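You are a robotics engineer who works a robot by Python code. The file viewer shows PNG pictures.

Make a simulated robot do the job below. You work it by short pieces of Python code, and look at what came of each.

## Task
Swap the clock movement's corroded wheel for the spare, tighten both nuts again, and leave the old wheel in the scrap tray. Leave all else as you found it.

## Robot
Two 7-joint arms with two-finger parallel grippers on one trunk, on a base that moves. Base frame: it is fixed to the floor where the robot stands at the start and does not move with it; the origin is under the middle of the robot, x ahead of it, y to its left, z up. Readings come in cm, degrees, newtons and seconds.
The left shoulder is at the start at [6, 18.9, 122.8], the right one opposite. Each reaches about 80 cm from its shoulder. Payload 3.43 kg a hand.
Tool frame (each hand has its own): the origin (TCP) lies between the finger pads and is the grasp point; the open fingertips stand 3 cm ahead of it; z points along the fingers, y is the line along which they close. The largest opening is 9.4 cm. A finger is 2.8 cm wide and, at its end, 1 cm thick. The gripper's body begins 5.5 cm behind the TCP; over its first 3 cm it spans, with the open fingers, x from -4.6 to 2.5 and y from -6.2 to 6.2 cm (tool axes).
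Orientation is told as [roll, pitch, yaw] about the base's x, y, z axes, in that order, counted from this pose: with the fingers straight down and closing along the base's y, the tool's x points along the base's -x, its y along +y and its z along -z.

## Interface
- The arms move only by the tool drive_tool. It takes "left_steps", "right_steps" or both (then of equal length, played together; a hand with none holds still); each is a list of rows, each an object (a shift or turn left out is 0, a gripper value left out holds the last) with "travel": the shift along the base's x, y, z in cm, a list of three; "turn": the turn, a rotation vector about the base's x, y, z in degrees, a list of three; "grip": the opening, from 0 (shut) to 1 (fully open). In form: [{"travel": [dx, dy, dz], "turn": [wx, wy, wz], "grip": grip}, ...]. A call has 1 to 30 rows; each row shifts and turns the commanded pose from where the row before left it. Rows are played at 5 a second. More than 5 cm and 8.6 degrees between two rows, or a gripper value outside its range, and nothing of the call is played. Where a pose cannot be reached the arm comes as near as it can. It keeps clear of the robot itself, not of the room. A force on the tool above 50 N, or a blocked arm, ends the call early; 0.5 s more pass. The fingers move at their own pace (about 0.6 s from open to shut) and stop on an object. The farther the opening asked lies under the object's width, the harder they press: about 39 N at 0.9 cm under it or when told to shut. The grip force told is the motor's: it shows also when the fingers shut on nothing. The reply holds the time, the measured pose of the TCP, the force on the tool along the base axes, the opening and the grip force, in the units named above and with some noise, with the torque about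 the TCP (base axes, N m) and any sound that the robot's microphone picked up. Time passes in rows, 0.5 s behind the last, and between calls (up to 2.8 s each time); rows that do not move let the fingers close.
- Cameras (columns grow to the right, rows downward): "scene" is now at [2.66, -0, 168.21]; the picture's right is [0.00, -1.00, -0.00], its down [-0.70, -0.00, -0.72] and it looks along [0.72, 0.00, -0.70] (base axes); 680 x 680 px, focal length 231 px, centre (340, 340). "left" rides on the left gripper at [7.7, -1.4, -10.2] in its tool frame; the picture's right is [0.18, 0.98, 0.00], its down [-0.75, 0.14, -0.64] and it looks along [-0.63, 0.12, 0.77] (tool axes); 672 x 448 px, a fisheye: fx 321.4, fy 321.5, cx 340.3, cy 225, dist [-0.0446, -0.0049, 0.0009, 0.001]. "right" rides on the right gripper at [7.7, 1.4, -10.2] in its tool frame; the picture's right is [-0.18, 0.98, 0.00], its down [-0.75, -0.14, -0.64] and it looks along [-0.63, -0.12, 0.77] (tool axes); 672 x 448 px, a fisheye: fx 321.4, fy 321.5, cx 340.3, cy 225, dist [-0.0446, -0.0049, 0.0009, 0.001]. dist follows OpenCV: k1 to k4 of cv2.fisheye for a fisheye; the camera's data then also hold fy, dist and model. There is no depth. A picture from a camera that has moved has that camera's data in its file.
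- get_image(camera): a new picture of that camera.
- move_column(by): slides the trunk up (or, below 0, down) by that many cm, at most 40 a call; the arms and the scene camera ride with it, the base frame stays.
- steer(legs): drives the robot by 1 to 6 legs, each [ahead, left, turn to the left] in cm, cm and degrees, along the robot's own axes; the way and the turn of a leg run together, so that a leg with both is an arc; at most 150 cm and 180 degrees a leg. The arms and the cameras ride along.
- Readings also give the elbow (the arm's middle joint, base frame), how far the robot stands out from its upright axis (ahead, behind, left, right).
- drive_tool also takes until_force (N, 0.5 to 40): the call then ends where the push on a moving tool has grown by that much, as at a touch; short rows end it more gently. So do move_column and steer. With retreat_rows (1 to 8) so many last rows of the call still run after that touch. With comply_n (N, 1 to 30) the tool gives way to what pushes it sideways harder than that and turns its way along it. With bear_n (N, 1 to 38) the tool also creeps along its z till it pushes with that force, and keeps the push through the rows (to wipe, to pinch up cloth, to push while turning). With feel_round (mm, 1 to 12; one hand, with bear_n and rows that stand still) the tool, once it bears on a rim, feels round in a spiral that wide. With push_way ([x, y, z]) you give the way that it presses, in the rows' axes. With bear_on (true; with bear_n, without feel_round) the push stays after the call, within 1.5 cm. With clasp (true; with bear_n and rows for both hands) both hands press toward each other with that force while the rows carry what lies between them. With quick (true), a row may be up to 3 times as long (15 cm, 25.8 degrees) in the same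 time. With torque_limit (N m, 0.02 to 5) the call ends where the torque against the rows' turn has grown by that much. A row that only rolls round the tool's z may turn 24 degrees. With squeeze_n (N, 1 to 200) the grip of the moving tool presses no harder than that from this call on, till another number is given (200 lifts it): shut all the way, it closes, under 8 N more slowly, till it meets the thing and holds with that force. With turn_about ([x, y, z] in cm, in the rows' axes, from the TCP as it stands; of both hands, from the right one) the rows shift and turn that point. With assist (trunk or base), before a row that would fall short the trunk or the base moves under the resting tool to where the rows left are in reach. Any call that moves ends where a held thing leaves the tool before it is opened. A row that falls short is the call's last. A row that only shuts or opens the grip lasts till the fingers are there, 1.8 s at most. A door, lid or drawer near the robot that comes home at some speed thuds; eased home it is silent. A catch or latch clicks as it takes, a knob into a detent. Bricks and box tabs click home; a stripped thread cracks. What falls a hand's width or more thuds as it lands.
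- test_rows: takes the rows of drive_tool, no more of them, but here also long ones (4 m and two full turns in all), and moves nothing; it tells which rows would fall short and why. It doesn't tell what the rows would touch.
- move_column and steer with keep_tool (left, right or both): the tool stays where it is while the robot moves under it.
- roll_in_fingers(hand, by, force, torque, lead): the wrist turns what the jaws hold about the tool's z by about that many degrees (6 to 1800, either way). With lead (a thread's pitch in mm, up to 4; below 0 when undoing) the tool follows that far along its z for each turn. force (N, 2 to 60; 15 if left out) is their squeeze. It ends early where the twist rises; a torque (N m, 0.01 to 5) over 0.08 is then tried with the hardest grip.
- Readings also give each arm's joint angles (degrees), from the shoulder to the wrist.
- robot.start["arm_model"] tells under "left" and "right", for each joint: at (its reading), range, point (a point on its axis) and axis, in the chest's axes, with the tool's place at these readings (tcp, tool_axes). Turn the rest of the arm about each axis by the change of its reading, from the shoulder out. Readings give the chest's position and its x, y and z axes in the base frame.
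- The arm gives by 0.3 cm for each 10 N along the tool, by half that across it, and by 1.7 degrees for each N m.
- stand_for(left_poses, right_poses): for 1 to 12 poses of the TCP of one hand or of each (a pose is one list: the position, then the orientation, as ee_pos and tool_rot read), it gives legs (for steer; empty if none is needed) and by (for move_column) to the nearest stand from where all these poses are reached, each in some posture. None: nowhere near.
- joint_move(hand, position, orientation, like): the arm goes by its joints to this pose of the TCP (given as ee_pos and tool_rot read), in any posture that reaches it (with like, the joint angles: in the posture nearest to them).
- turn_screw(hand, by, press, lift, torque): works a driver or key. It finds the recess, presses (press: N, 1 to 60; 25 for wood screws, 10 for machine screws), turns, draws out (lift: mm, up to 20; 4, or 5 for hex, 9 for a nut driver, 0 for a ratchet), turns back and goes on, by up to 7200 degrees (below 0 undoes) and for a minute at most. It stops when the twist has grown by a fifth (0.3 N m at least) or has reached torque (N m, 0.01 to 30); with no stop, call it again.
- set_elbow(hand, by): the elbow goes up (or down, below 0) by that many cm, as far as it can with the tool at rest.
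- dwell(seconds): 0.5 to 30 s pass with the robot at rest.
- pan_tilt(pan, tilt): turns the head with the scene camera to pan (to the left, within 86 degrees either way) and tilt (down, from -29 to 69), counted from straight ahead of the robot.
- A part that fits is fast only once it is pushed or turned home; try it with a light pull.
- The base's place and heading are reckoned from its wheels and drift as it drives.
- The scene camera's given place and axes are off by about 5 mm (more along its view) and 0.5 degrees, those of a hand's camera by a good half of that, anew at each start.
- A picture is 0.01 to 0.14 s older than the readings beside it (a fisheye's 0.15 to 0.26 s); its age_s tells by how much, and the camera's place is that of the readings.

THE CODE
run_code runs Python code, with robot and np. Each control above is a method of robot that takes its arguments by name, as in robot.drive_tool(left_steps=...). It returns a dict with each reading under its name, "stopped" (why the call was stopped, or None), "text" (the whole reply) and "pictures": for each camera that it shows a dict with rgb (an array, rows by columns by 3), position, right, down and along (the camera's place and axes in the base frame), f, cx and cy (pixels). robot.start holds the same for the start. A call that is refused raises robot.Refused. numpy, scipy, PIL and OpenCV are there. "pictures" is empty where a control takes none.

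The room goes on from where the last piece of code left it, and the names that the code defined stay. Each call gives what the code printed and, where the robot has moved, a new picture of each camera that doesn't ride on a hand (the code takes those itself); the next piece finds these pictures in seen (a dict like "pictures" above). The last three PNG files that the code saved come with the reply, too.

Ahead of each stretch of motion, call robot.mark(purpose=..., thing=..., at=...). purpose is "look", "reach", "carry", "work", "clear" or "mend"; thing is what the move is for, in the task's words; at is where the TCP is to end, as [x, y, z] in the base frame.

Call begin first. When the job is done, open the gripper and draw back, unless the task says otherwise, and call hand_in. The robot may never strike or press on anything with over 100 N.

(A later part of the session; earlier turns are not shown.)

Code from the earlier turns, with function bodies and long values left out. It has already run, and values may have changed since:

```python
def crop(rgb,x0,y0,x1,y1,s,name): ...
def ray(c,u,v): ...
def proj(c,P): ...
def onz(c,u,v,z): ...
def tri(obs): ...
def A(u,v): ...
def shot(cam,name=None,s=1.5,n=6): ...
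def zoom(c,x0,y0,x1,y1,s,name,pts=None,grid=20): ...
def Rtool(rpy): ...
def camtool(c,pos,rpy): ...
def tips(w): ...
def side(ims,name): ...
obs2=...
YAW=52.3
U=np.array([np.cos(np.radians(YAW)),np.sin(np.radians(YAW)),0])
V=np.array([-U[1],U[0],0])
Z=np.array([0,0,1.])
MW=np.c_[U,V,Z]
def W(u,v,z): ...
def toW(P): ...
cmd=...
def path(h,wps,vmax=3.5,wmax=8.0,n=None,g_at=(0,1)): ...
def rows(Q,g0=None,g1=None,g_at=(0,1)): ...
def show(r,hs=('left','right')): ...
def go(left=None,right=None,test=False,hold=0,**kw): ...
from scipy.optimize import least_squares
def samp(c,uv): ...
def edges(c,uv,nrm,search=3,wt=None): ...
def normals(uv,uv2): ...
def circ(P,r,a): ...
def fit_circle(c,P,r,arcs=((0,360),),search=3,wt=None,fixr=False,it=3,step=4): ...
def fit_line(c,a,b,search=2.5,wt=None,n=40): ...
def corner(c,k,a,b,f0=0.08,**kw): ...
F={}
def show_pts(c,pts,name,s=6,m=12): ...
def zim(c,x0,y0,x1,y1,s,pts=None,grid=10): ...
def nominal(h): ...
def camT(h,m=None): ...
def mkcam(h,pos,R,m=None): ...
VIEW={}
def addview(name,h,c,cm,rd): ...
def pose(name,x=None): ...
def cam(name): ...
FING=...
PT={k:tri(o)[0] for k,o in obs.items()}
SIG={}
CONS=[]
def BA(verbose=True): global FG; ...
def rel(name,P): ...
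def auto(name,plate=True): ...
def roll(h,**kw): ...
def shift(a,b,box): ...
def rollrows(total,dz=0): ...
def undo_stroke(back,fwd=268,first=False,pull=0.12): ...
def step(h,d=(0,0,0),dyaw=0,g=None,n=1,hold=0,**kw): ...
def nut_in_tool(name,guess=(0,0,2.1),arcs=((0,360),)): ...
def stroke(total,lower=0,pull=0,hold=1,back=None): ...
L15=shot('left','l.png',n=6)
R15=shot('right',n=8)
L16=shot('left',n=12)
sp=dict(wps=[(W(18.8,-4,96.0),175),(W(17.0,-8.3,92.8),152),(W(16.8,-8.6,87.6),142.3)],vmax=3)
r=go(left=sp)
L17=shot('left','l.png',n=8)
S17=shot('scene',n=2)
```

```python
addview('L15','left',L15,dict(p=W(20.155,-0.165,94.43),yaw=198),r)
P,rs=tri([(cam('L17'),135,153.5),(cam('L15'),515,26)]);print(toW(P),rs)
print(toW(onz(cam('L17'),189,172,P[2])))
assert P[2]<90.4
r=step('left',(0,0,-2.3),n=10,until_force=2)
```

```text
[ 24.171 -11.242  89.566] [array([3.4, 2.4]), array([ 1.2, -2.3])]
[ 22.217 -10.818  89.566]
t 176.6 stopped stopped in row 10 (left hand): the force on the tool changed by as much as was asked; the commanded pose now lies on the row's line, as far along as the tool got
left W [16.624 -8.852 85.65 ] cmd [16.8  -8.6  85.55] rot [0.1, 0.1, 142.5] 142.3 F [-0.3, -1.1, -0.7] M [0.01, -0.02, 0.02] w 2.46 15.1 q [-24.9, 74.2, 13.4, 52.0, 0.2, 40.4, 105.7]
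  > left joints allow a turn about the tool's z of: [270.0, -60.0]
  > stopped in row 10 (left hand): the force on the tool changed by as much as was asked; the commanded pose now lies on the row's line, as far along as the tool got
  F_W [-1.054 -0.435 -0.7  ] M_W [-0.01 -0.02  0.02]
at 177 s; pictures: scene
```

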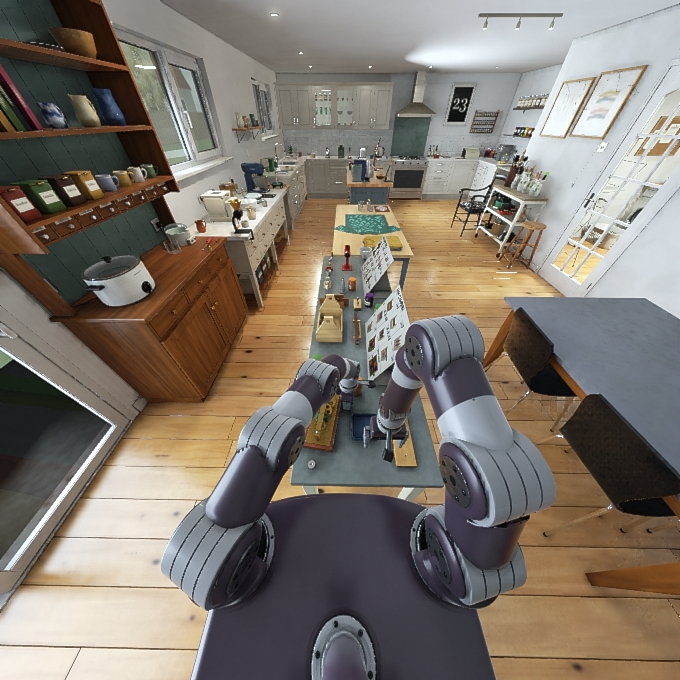

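```python
NUTF_DOWN=cmd['left']['p'].copy()
robot.mark(purpose='clear',thing='far nut',at=list(NUTF_DOWN+3*Z))
r=step('left',g=0.36)
L18=shot('left',n=8);addview('L18','left',L18,cmd['left'],r)
robot.mark(purpose='reach',thing='bridge',at=list(W(10.15,-0.15,92.3)))
sp=dict(wps=[(W(16.7,-8.6,90.5),138),(W(15,-6.5,95.6),112),(W(11.5,-1.8,96.2),72),(W(10.15,-0.15,95.0),YAW)],g=0.32,g_at=(0.4,0.9),vmax=3)
r=go(left=sp)
L19=shot('left','l.png',n=12);addview('L19','left',L19,cmd['left'],r);R19=shot('right',n=8)
nut_in_tool('L18',(0,0,2.2))
c=cam('L19');zim(L19,250,0,440,290,4,proj(c,[PT[k] for k in('pin1','pin2','pin3','plateL','plateR')]),20).save('a.png')
```

```text
t 177.3 stopped None
left W [16.632 -8.846 85.65 ] cmd [16.8  -8.6  85.55] rot [0.2, 0.0, 142.3] 142.3 F [-0.1, -0.3, -0.4] M [-0.02, 0.03, -0.01] w 3.39 0.0 q [-24.9, 74.4, 13.3, 51.8, 0.2, 40.6, 105.4]
  > left joints allow a turn about the tool's z of: [270.0, -60.0]
  F_W [ 0.155  0.044 -0.1  ] M_W [ 0.012  0.034 -0.01 ]
t 180.9 stopped None
left W [10.085 -0.408 95.2  ] cmd [10.15 -0.15 95.  ] rot [0.1, -0.1, 52.2] 52.3 F [-0.2, 0.2, 0.6] M [-0.01, 0.01, -0.01] w 3.0 0.1 q [-16.6, 42.8, 25.2, 82.1, -0.1, 29.8, 7.4]
  > left joints allow a turn about the tool's z of: [180.0, -160.0]
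px [343.128 182.687] r 1.289 md 0.006 tool@guess z [-0.003 -0.001  2.2  ] tool@size [ 0.019 -0.005  2.165]
at 181 s; pictures: scene, l.png, a.png
```

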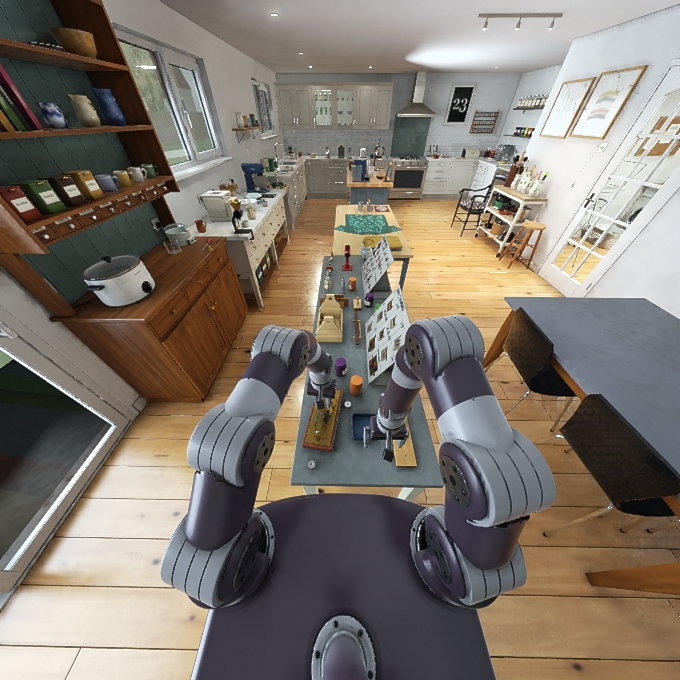

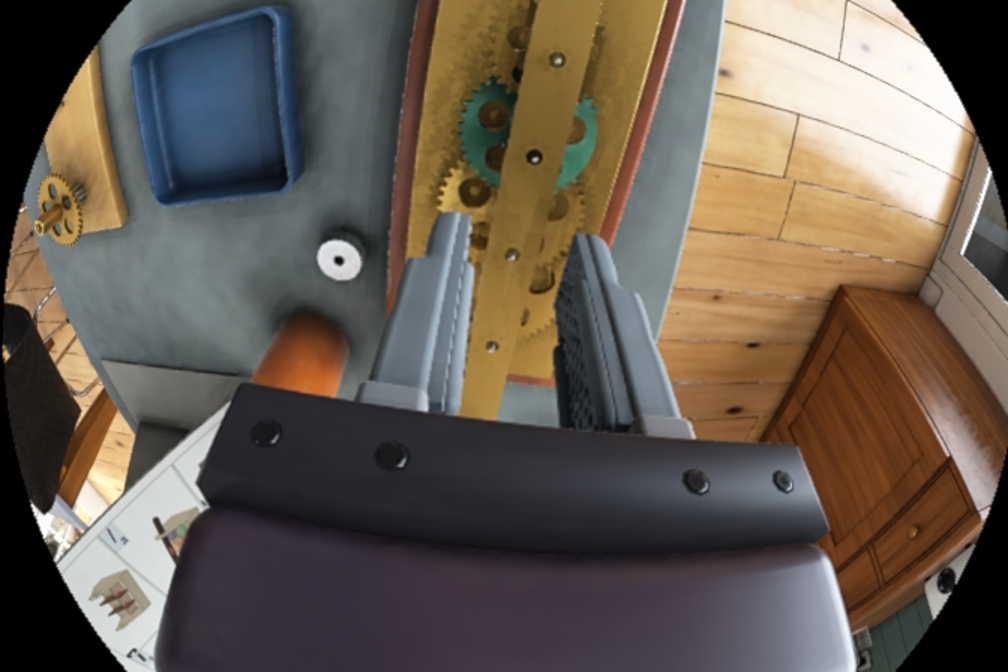

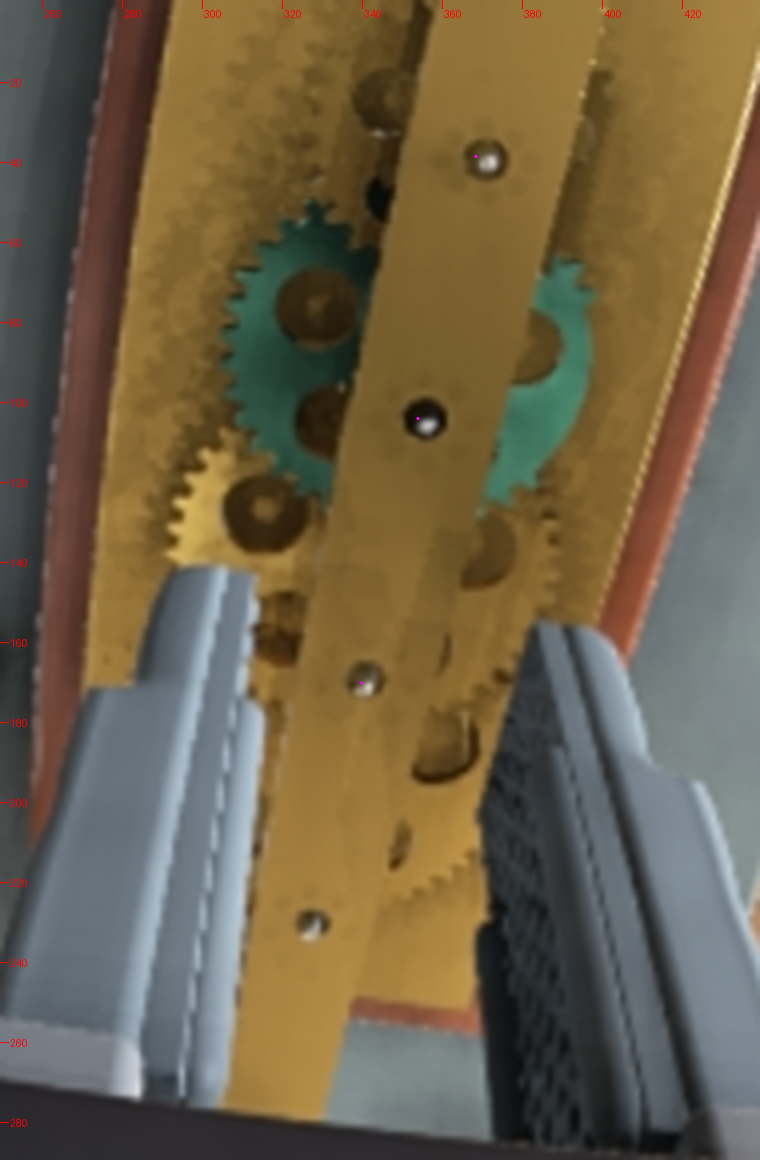

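```python
c=cam('L19');H=[];pp=[]
for uv in [(370.5,39),(355.5,103.7),(340.3,169),(327,230)]:
    P,rn,e,md=fit_circle(c,onz(c,*uv,90.47),0.24,search=1.5,wt=(1,1,0),step=12);H.append(rel('L19',P));pp.append(e);print(H[-1],round(rn,3),round(md,3),proj(c,P))
H=np.array(H);k=np.polyfit(H[:,0],H[:,1],1);print('angle',np.degrees(k[0]),'v0',k[1])
for a,b in [((357,3),(306,275)),((399,3),(331,275))]:
    N,e=fit_line(c,a,b,search=3,n=80);X=np.array([rel('L19',onz(c,*q,90.47)) for q in e]);pp.append(e)
    s=least_squares(lambda x:X[:,1]-x[0]*X[:,0]-x[1],[0,0],loss='cauchy',f_scale=0.01);print(np.degrees(s.x[0]),s.x[1])
show_pts(L19,np.vstack(pp),'a.png')
```

```text
[-6.32  0.08 -4.53] 0.255 0.004 [371.028  39.52 ]
[-3.027  0.056 -4.53 ] 0.262 0.005 [355.873 104.393]
[ 0.649  0.029 -4.53 ] 0.265 0.012 [341.083 169.379]
[ 4.923  0.012 -4.53 ] 0.257 0.007 [327.827 230.283]
angle -0.3497026623955868 v0 0.03842059485778237
-0.5922379707912778 -0.9037331211106903
-0.4455586259992276 0.9254695544814929
at 181 s; pictures: a.png
```

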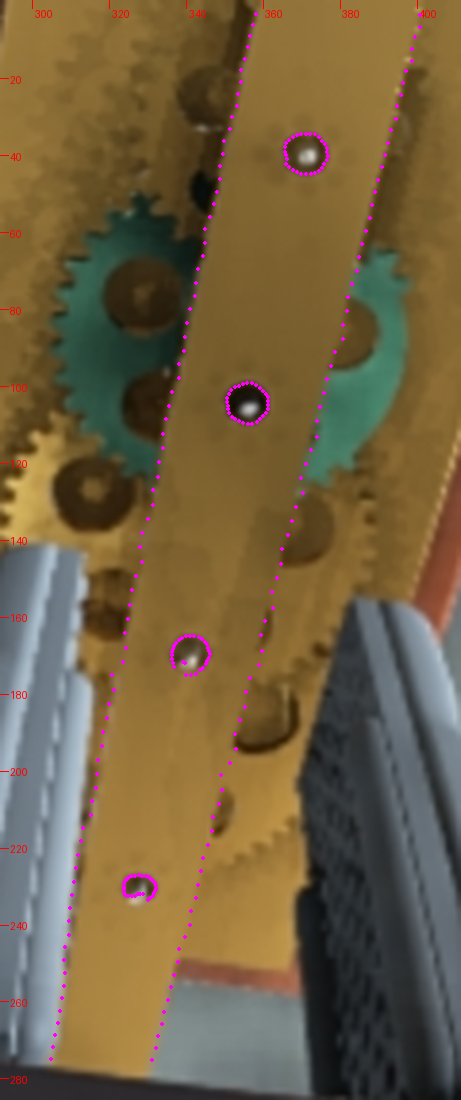

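```python
Q=path('left',[(cmd['left']['p']+0.02*V-2.7*Z,52.05)],1.3)
r=robot.drive_tool(left_steps=rows(Q,0.32,0.28)+[{},{'grip':0.05},{},{},{}])
cmd['left']['p']=Q[-1][:3].copy();cmd['left']['yaw']=52.05;cmd['left']['g']=0.05;show(r,('left',));print(np.array(r['left_mean force'])@MW)
L20=shot('left','l.png',n=12);addview('L20','left',L20,cmd['left'],r);R20=shot('right',n=12);print(shift(R15,R20,(520,90,570,135)))
zoom(R20,520,130,672,300,5,'b.png')
```

```text
t 183.0 stopped None
left W [10.162 -0.197 92.55 ] cmd [10.15 -0.13 92.3 ] rot [0.1, 0.3, 52.2] 52.0 F [0.7, 0.1, 0.1] M [-0.15, 0.07, 0.0] w 1.76 39.2 q [-16.5, 46.8, 25.9, 79.7, -0.1, 27.8, 7.2]
  > left joints allow a turn about the tool's z of: [180.0, -160.0]
[-0.121  0.172  0.27 ]
(array([-0.06 ,  0.263]), 0.989810165140019)
at 183 s; pictures: scene, l.png, b.png
```

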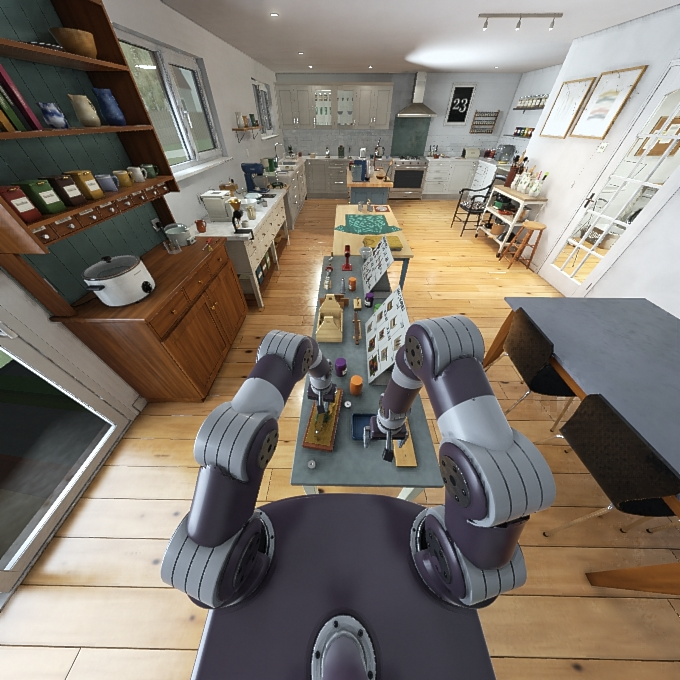

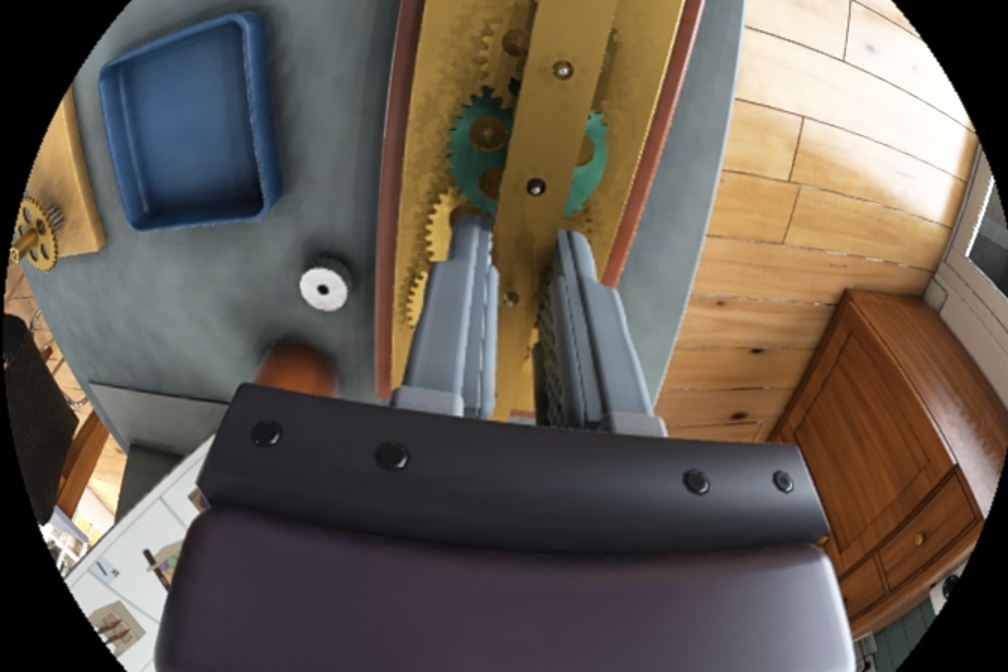

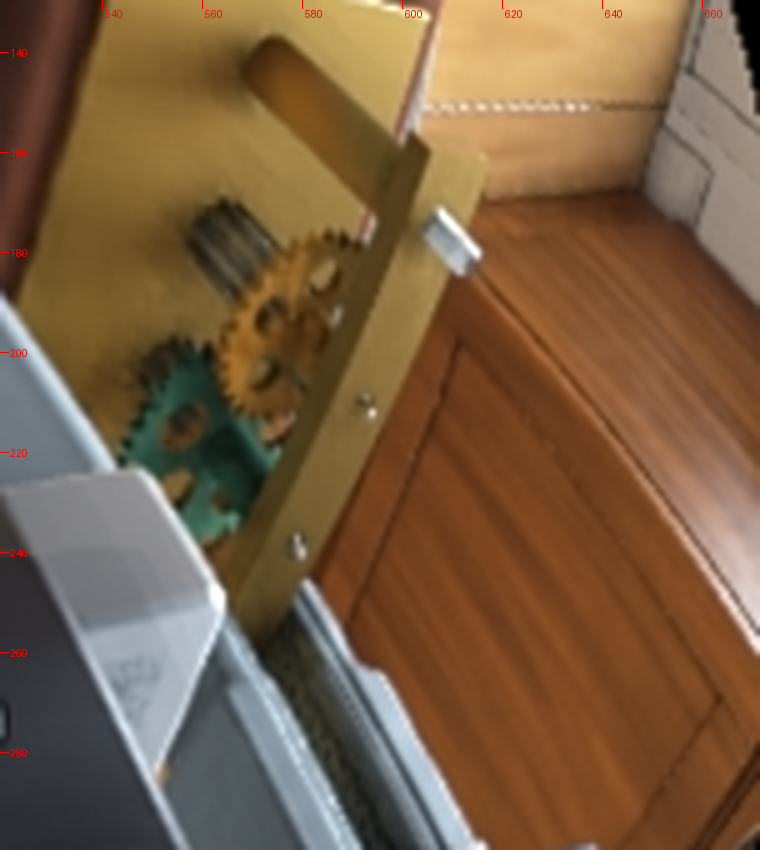

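```python
BR_HOME=cmd['left']['p'].copy()
BR_PARK=W(11,10.5,98)
robot.mark(purpose='carry',thing='bridge',at=list(BR_PARK))
r=step('left',(0,0,2.4),n=6,hold=2,until_force=7)
L21=shot('left','l.png',n=12);addview('L21','left',L21,cmd['left'],r);R21=shot('right',n=12);print(shift(R20,R21,(520,90,570,135)))
zoom(R21,520,130,672,300,5,'b.png')
```

```text
t 184.8 stopped None
left W [10.127 -0.299 94.81 ] cmd [10.15 -0.13 94.7 ] rot [0.1, 0.3, 52.2] 52.0 F [-0.8, 0.5, -2.4] M [0.01, -0.01, 0.02] w 1.76 39.6 q [-16.5, 43.6, 25.2, 81.4, -0.1, 30.1, 7.2]
  > left joints allow a turn about the tool's z of: [180.0, -160.0]
  F_W [-0.044  0.269 -2.12 ] M_W [-0.002 -0.014  0.02 ]
(array([-0.007, -0.067]), 0.9971902440747334)
at 185 s; pictures: scene, l.png, b.png
```

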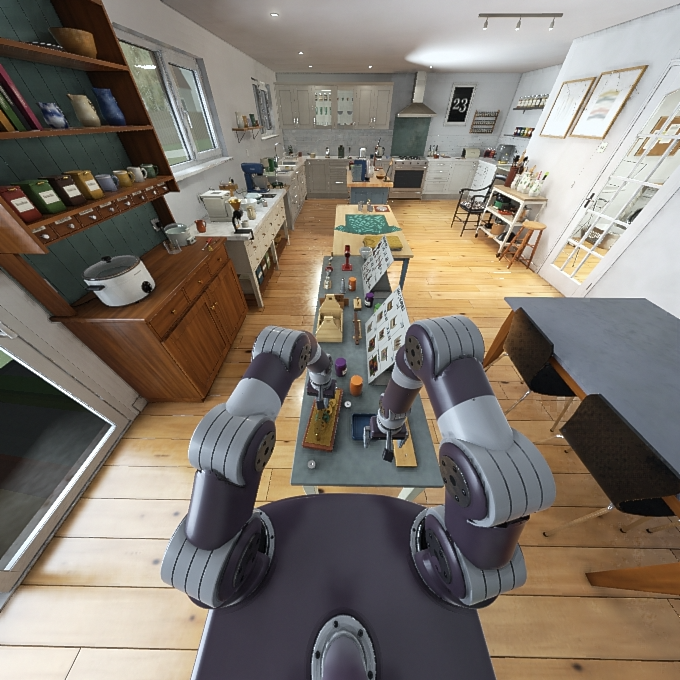

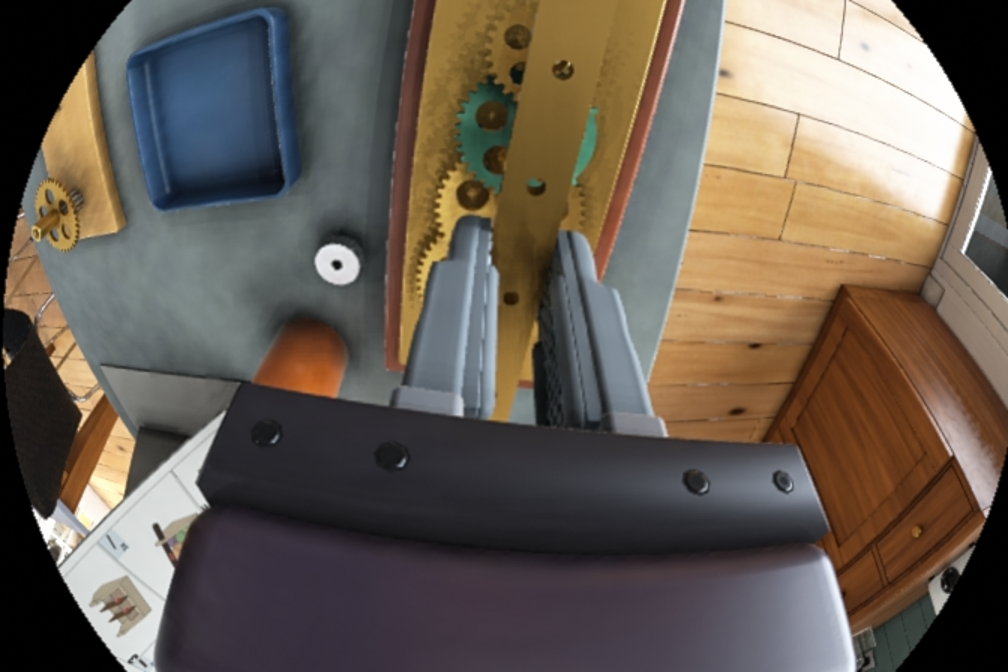

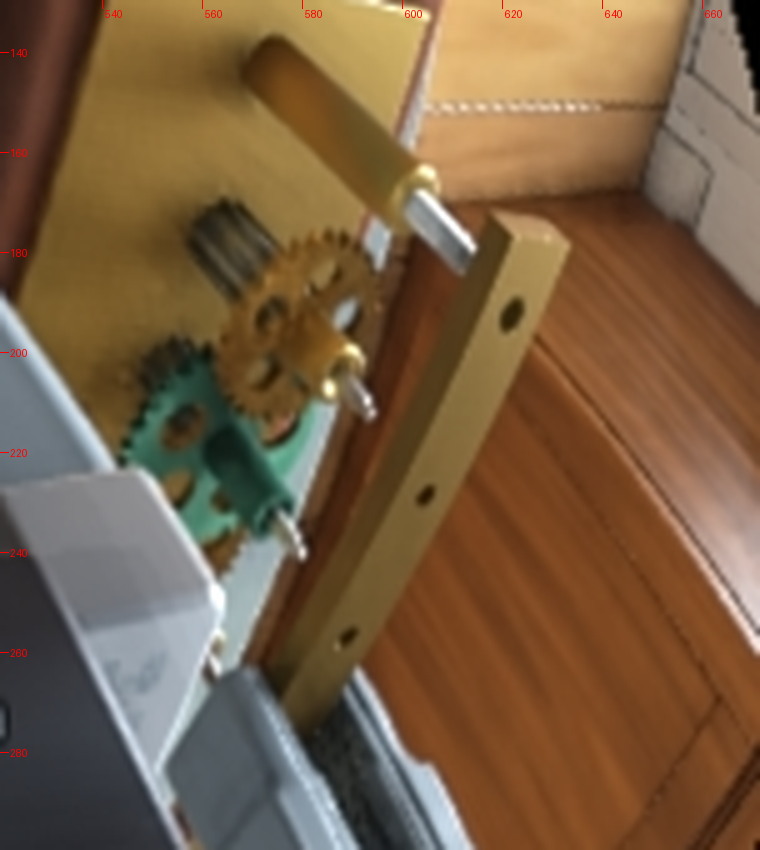

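```python
BR_PARK=W(11.5,17,96)
robot.mark(purpose='reach',thing='overlapping wheel',at=list(W(3.8,-0.17,91.7)))
spl=dict(wps=[(W(10.4,4,95.7),48),(BR_PARK,28)],vmax=2.6)
spr=dict(wps=[(W(1.5,-11,97.0),57),(W(3.8,-0.2,95.3),YAW)],g=0.3,vmax=2.6)
go(left=spl,right=spr,test=True)
r=go(left=spl,right=spr)
L22=shot('left','l.png',n=12);addview('L22','left',L22,cmd['left'],r);R22=shot('right','r.png',n=12);addview('R22','right',R22,cmd['right'],r)
```

```text
9 every row is in reach
t 187.8 stopped None
left W [11.463 16.86  96.04 ] cmd [11.5 17.  96. ] rot [-0.1, 0.1, 28.0] 28.0 F [-0.2, 0.7, -2.7] M [0.0, -0.03, 0.02] w 1.76 38.9 q [5.3, 45.7, 22.4, 76.8, -0.3, 35.2, -38.6]
right W [ 3.695 -0.202 95.41 ] cmd [ 3.8 -0.2 95.3] rot [-0.1, 0.0, 52.3] 52.3 F [-0.3, 1.0, 0.1] M [-0.01, -0.01, 0.02] w 2.83 0.1 q [-36.8, 45.8, 19.8, 83.8, -0.1, 30.5, 46.2]
  > left joints allow a turn about the tool's z of: [130.0, -210.0]
  > right joints allow a turn about the tool's z of: [120.0, -210.0]
at 188 s; pictures: scene, l.png, r.png
```

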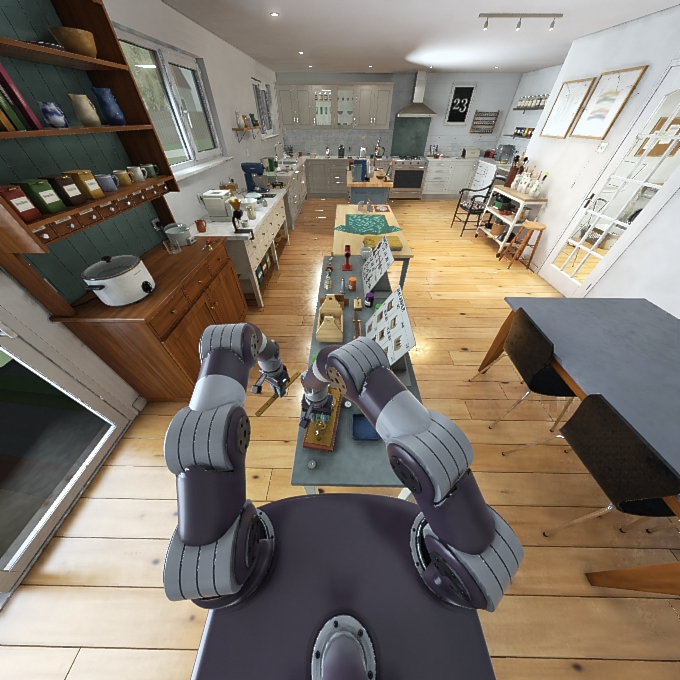

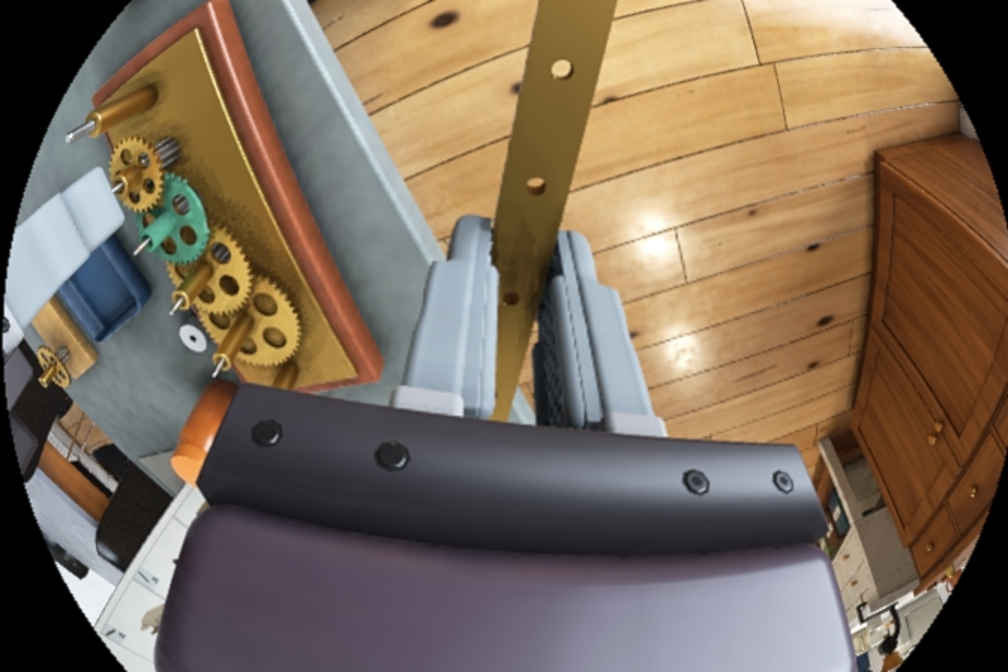

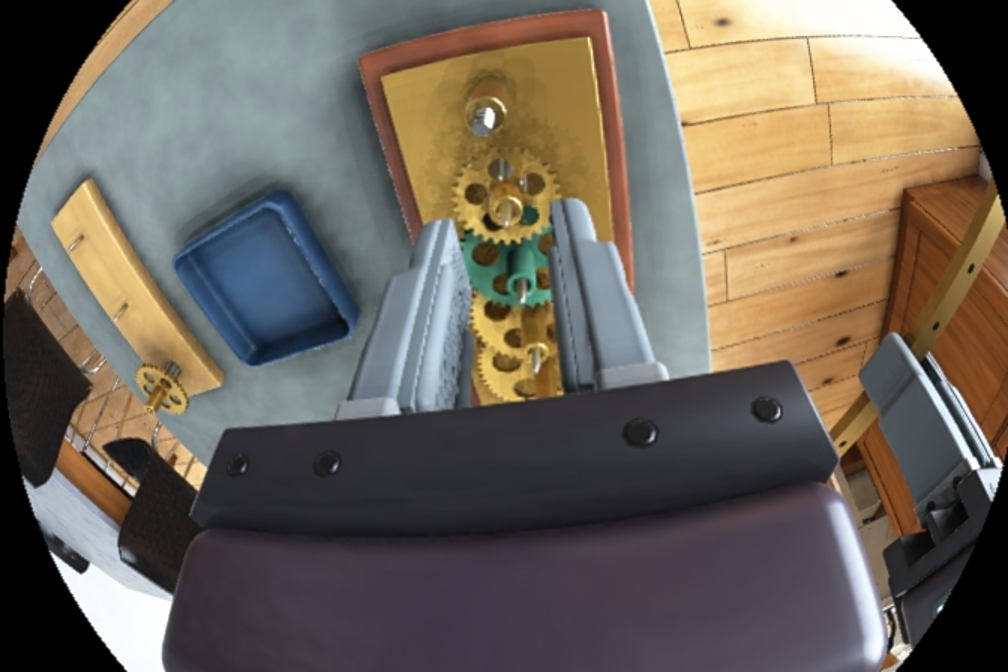

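```python
L22=shot('left',n=24);addview('L22','left',L22,cmd['left'],r);R22=shot('right',n=24);addview('R22','right',R22,cmd['right'],r)
zim(R22,280,50,400,200,7.5).save('a.png');zim(L22,35,50,185,220,6.5).save('b.png');zim(R22,295,160,395,275,8).save('c.png')
```

```text
at 188 s; pictures: a.png, b.png, c.png
```

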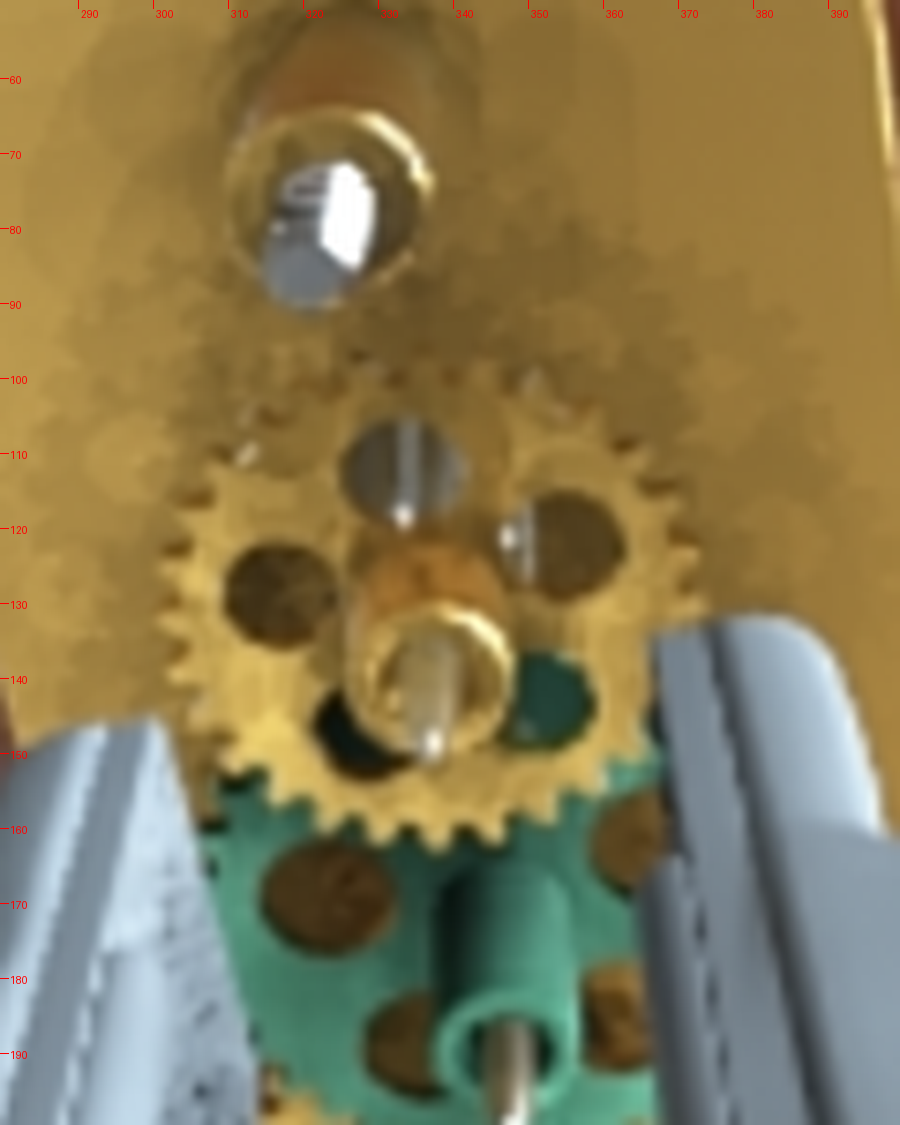

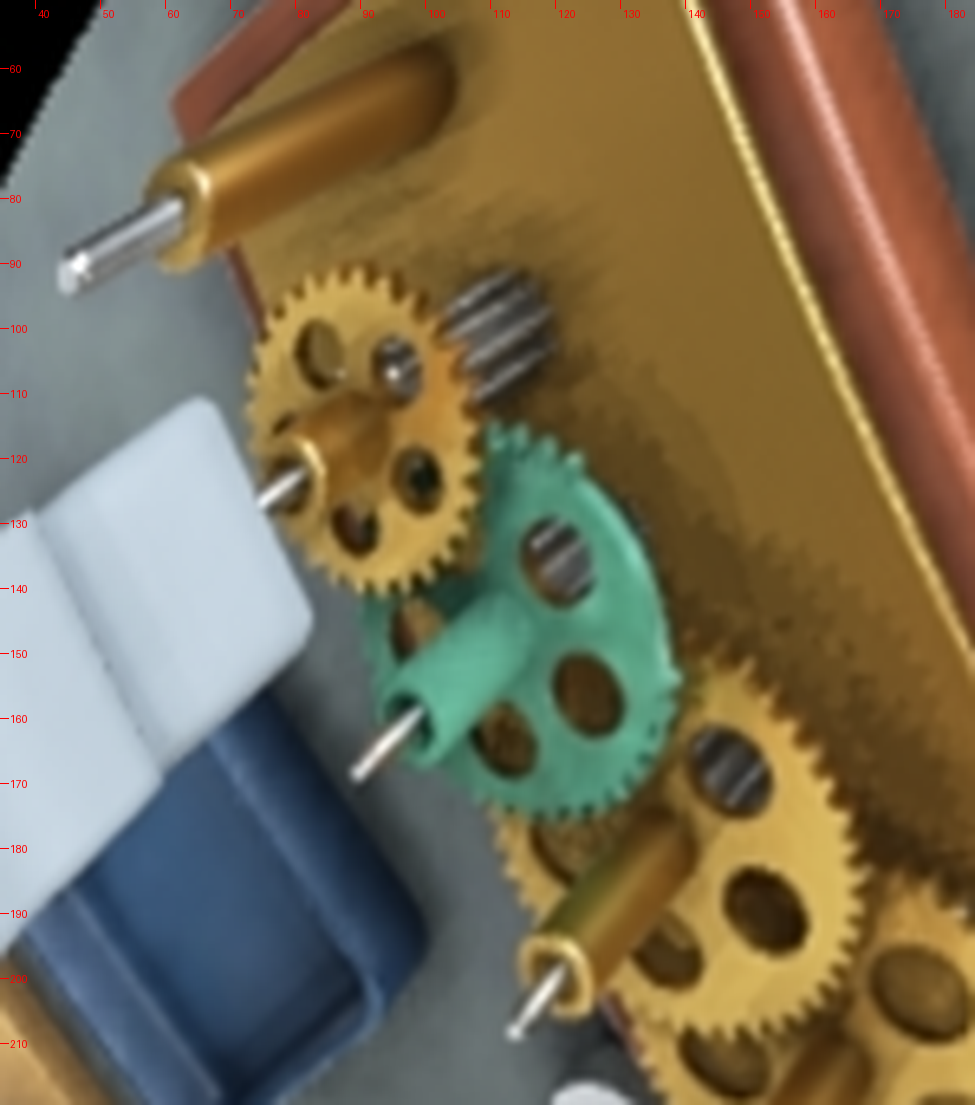

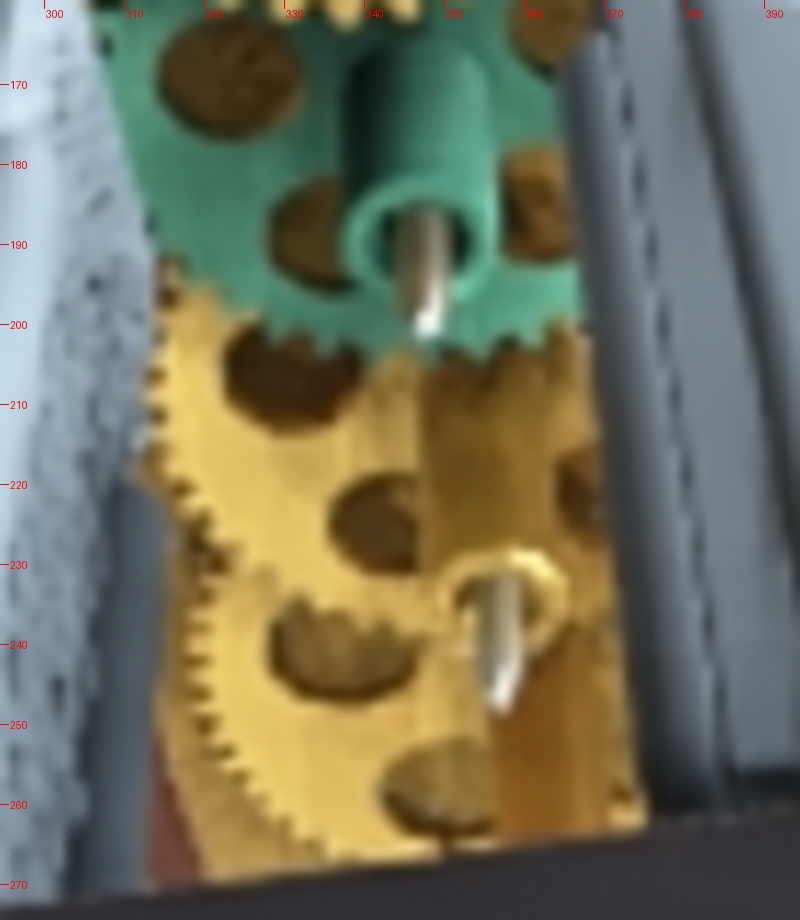

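```python
# the movement slid a little during the first nut: keep the early views under their own point names
for v in ('L1','R1','L2','L3','L4','L5'):
    F[v]={('o_'+k if not k.startswith('o_') else k):q for k,q in F[v].items()}
F['L5']={}
for k in ('nutN','pin1','pin2','pin3','plateR','plateL'): PT['o_'+k]=PT[k].copy()
CONS[:]=[lambda P:(P['o_plateR'][2]-P['o_plateL'][2])/0.02,lambda P:np.array([P['o_pin1'][2]-P['o_pin2'][2],P['o_pin3'][2]-P['o_pin2'][2]])/0.02,
 lambda P:np.array([P['plateR'][2]-P['plateL'][2],P['plateR'][2]-P['o_plateR'][2],P['plateL'][2]-P['plateFL'][2],P['plateL'][2]-P['plateFR'][2]])/0.02,
 lambda P:np.r_[(P['plateR']-P['o_plateR'])[:2],(P['plateL']-P['o_plateL'])[:2]]/0.1,
 lambda P:np.array([np.linalg.norm(P['plateR']-P['plateL'])-np.linalg.norm(P['o_plateR']-P['o_plateL']),np.linalg.norm(P['plateR']-P['plateL'])-np.linalg.norm(P['plateFR']-P['plateFL'])])/0.02]
for k in ('L5','L6','L9','L11','L13','L15','L17','L18'): VIEW[k]['skip']=True
OLD={k:VIEW.pop(k) for k in list(VIEW) if VIEW[k].get('skip')}
addview('R21','right',R21,dict(p=[80.79,-23.28,97.1],yaw=61.6),r)
f=lambda *a:np.array(a,float)
F['R22'].update(stud=f(320.6,85.3),hub1=f(337.3,139.5),tip1=f(337,150.7),hub2=f(346.8,189),tip2=f(347.8,201.5),hub3=f(357,234.7),tip3=f(356.8,248.5),w1A=f(333,112),w1B=f(354.3,122.3),w1C=f(351,143),w1E=f(316.7,128.5),gA=f(323,169))
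F['L22'].update(stud=f(44.8,91.7),hub1=f(80.5,123),hub2=f(98.3,161.5),tip2=f(88.8,169.3),hub3=f(119.5,199.5),tip3=f(113,209),w1A=f(83.5,104),w1B=f(95.5,106),w1C=f(98.8,123.3))
F['R21'].update(stud=f(613.3,182.3),hub1=f(588,203.5),tip1=f(594,212.3),hub2=f(574.3,232.3),tip2=f(579.7,240.8),w1A=f(584.3,184),w1E=f(573.3,192.3),gA=f(555.8,214.6))
for k in F['R22']:
    PT[k]=tri([(cam(v),*F[v][k]) for v in('R22','L22','R21') if k in F[v]])[0]; SIG[k]=0.5
pp=auto('R22');c=cam('L22')
k,e=corner(c,proj(c,PT['plateL']),proj(c,PT['plateL']-3*V),proj(c,PT['plateL']+6*U));F['L22']['plateL']=k
k,e=corner(c,proj(c,PT['plateFL']),proj(c,PT['plateFL']-3*V),proj(c,PT['plateFL']-6*U));F['L22']['plateFL']=k
k,e=corner(R21,(543,118),(590,127.2),(525,182.2));F['R21']['plateR']=k;F['R21']['plateL']=f(605.3,131.3)
F['L12'].update(plateL=f(110.5,173.6));SIG[('L12','plateL')]=0.6;F['L12'].pop('nutF')
# the right hand did not move between R1 and R21; static marks on the strip
F['R1'].update(sp1top=f(220.4,130.5),sp1foot=f(227,122.3));F['R21'].update(sp1top=f(220.4,130.5),sp1foot=f(227,122.3));F['L1'].update(sp1top=f(59.7,79.3),sp1foot=f(68,74.3))
PT['sp1top']=tri(obs2['spin1 top'])[0];PT['sp1foot']=tri(obs2['spin1 foot'])[0];SIG['sp1top']=SIG['sp1foot']=0.6
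FING[:]=[q for q in FING if q[4:]!=(439.7,178)]+[('right',2.83,1,-1,301,145.3),('right',2.83,1,1,366.3,133.8),('right',2.83,-1,-1,313.5,191.5)]
BA()
print(rel('R22',PT['hub1']),rel('R22',PT['hub2']))
zim(R22,25,110,160,290,6).save('a.png');zim(L22,15,190,80,275,10).save('b.png')
```

```text
left fing [[0.0, -0.1], [-0.1, -0.0], [0.1, 0.2], [-0.2, -0.5], [-0.3, 0.2], [0.6, 0.3], [-0.3, -0.2]]
right fing [[0.1, 0.0], [0.1, -0.5], [-0.2, -0.2], [-0.5, -0.2], [-0.1, -0.1], [0.5, 1.4]]
L1 x [ 0.02 -0.02 -0.01] [ 0.04  0.   -0.1 ] {}
R1 x [ 0.03 -0.03 -0.01] [ 0.03 -0.06 -0.02] {}
L2 x [-0.02 -0.03 -0.04] [ 0.01  0.06 -0.06] {}
L3 x [-0.02  0.03 -0.07] [-0.02 -0.01  0.03] {}
L4 x [-0.03  0.02  0.01] [-0.01  0.02  0.07] {}
L12 x [-0.04 -0.11  0.02] [-0.08 -0.01 -0.01] {}
L22 x [-0.02  0.05  0.05] [0.01 0.06 0.06] {'hub2': [-0.3, -0.7], 'tip3': [-0.1, 0.6], 'w1A': [0.2, -0.6], 'w1B': [0.0, 0.5]}
R22 x [0.02 0.1  0.07] [0.02 0.03 0.05] {'hub2': [0.2, 0.7], 'tip3': [0.1, -0.5]}
R21 x [ 0.06 -0.02 -0.02] [ 0.02 -0.04 -0.11] {'stud': [0.4, -0.6], 'hub1': [-0.6, 0.0], 'w1A': [0.1, 0.5], 'w1E': [0.2, -0.5]}
cost 34.11949663025856 mount {'left': array([-0.165, -0.127,  0.159,  0.006,  0.241,  0.155]), 'right': array([-0.453, -0.014,  0.134, -0.146, -0.341,  0.017])} [1.345 0.077 2.989]
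{'plateR': [-1.64, -4.66, 84.76], 'plateL': [-1.63, 4.34, 84.75], 'plateFL': [21.95, 4.28, 84.75], 'plateFR': [21.94, -4.73, 84.75], 'o_nutN': [0.18, -0.14, 91.79], 'o_pin1': [3.86, -0.19, 90.46], 'o_pin2': [7.15, -0.19, 90.46], 'o_pin3': [10.86, -0.19, 90.46], 'o_plateR': [-1.63, -4.65, 84.77], 'o_plateL': [-1.63, 4.37, 84.77], 'stud': [0.13, -0.22, 91.49], 'hub1': [3.83, -0.16, 89.53], 'tip1': [3.87, -0.2, 90.78], 'hub2': [7.18, -0.23, 89.55], 'tip2': [7.15, -0.22, 90.79], 'hub3': [10.75, -0.18, 89.66], 'tip3': [10.86, -0.25, 90.78], 'w1A': [2.65, -0.22, 88.26], 'w1B': [3.47, 0.87, 88.27], 'w1C': [4.77, 0.45, 88.29], 'w1E': [3.51, -1.33, 88.24], 'gA': [6.69, -1.68, 87.47], 'sp1top': [-0.31, -31.31, 84.99], 'sp1foot': [-0.36, -31.24, 83.44]}
[ 0.007 -0.056 -5.846] [ 3.353 -0.127 -5.826]
at 188 s; pictures: a.png, b.png
```

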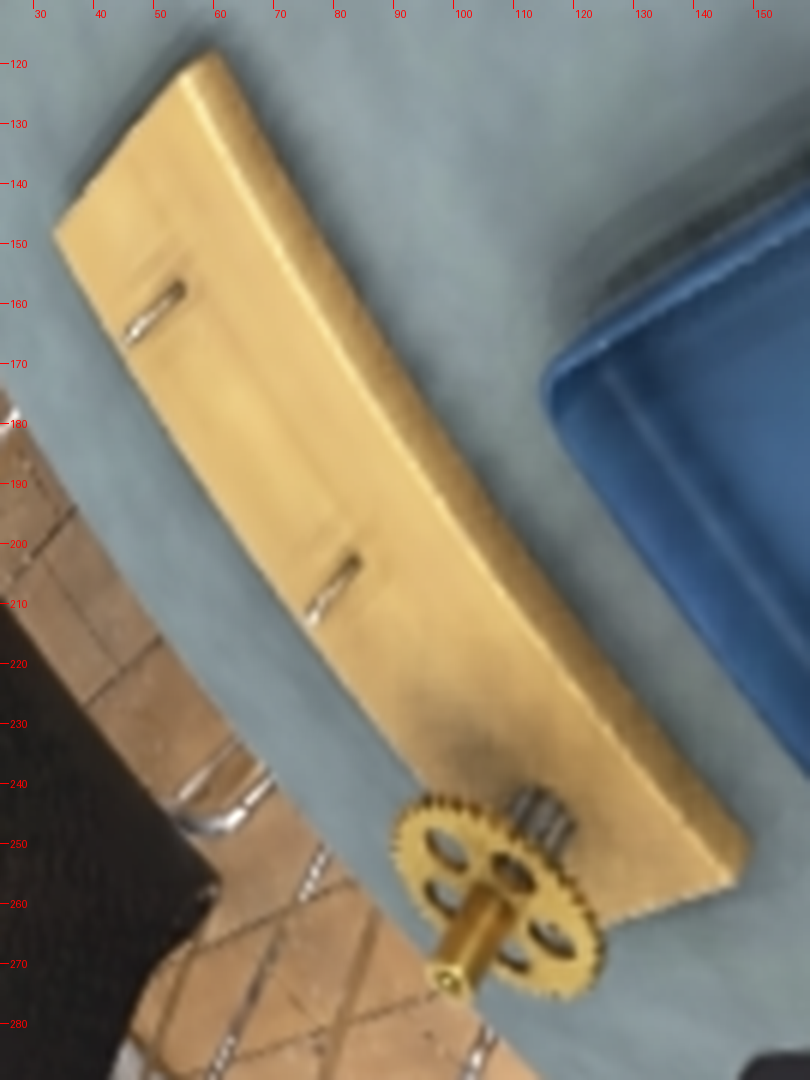

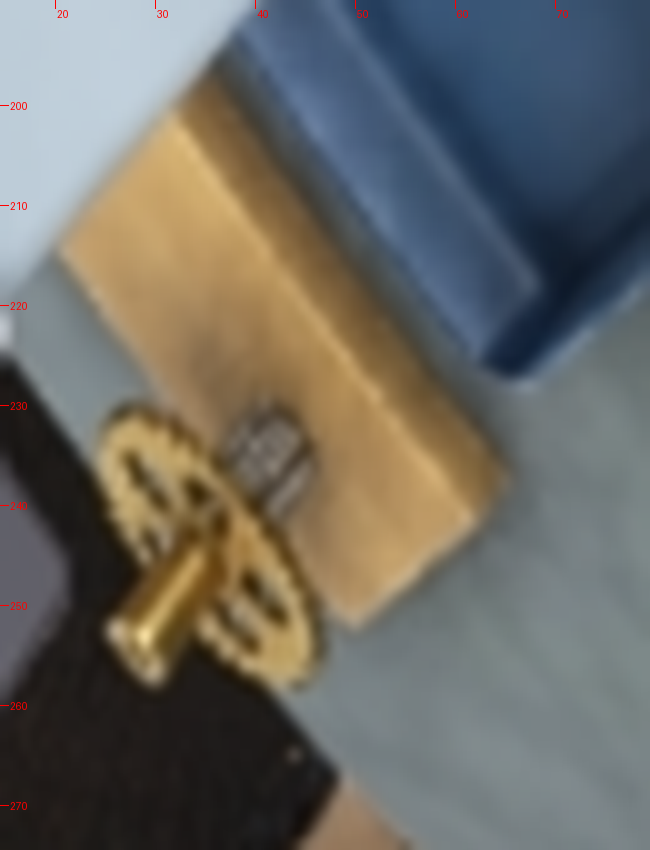

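```python
r=go(right=dict(wps=[(cmd['right']['p']+0.03*U-0.06*V-3.92*Z,YAW)],g=0.22,vmax=1.4))
R23=shot('right',n=16);addview('R23','right',R23,cmd['right'],r);L23=shot('left',n=12)
pp=auto('R23');c=cam('R23')
zim(R23,280,60,400,240,6,proj(c,[PT[k] for k in('stud','hub1','tip1','hub2','tip2','w1A','w1B','w1C','w1E')])).save('a.png');zim(L23,25,70,145,200,7).save('b.png')
```

```text
t 189.4 stopped None
right W [ 3.769 -0.297 91.46 ] cmd [ 3.83 -0.26 91.38] rot [-0.1, 0.1, 52.3] 52.3 F [0.2, -0.1, -0.6] M [0.03, 0.01, -0.02] w 2.01 0.2 q [-36.6, 51.4, 20.9, 80.4, 0.0, 27.3, 45.9]
  > right joints allow a turn about the tool's z of: [120.0, -210.0]
at 189 s; pictures: scene, a.png, b.png
```

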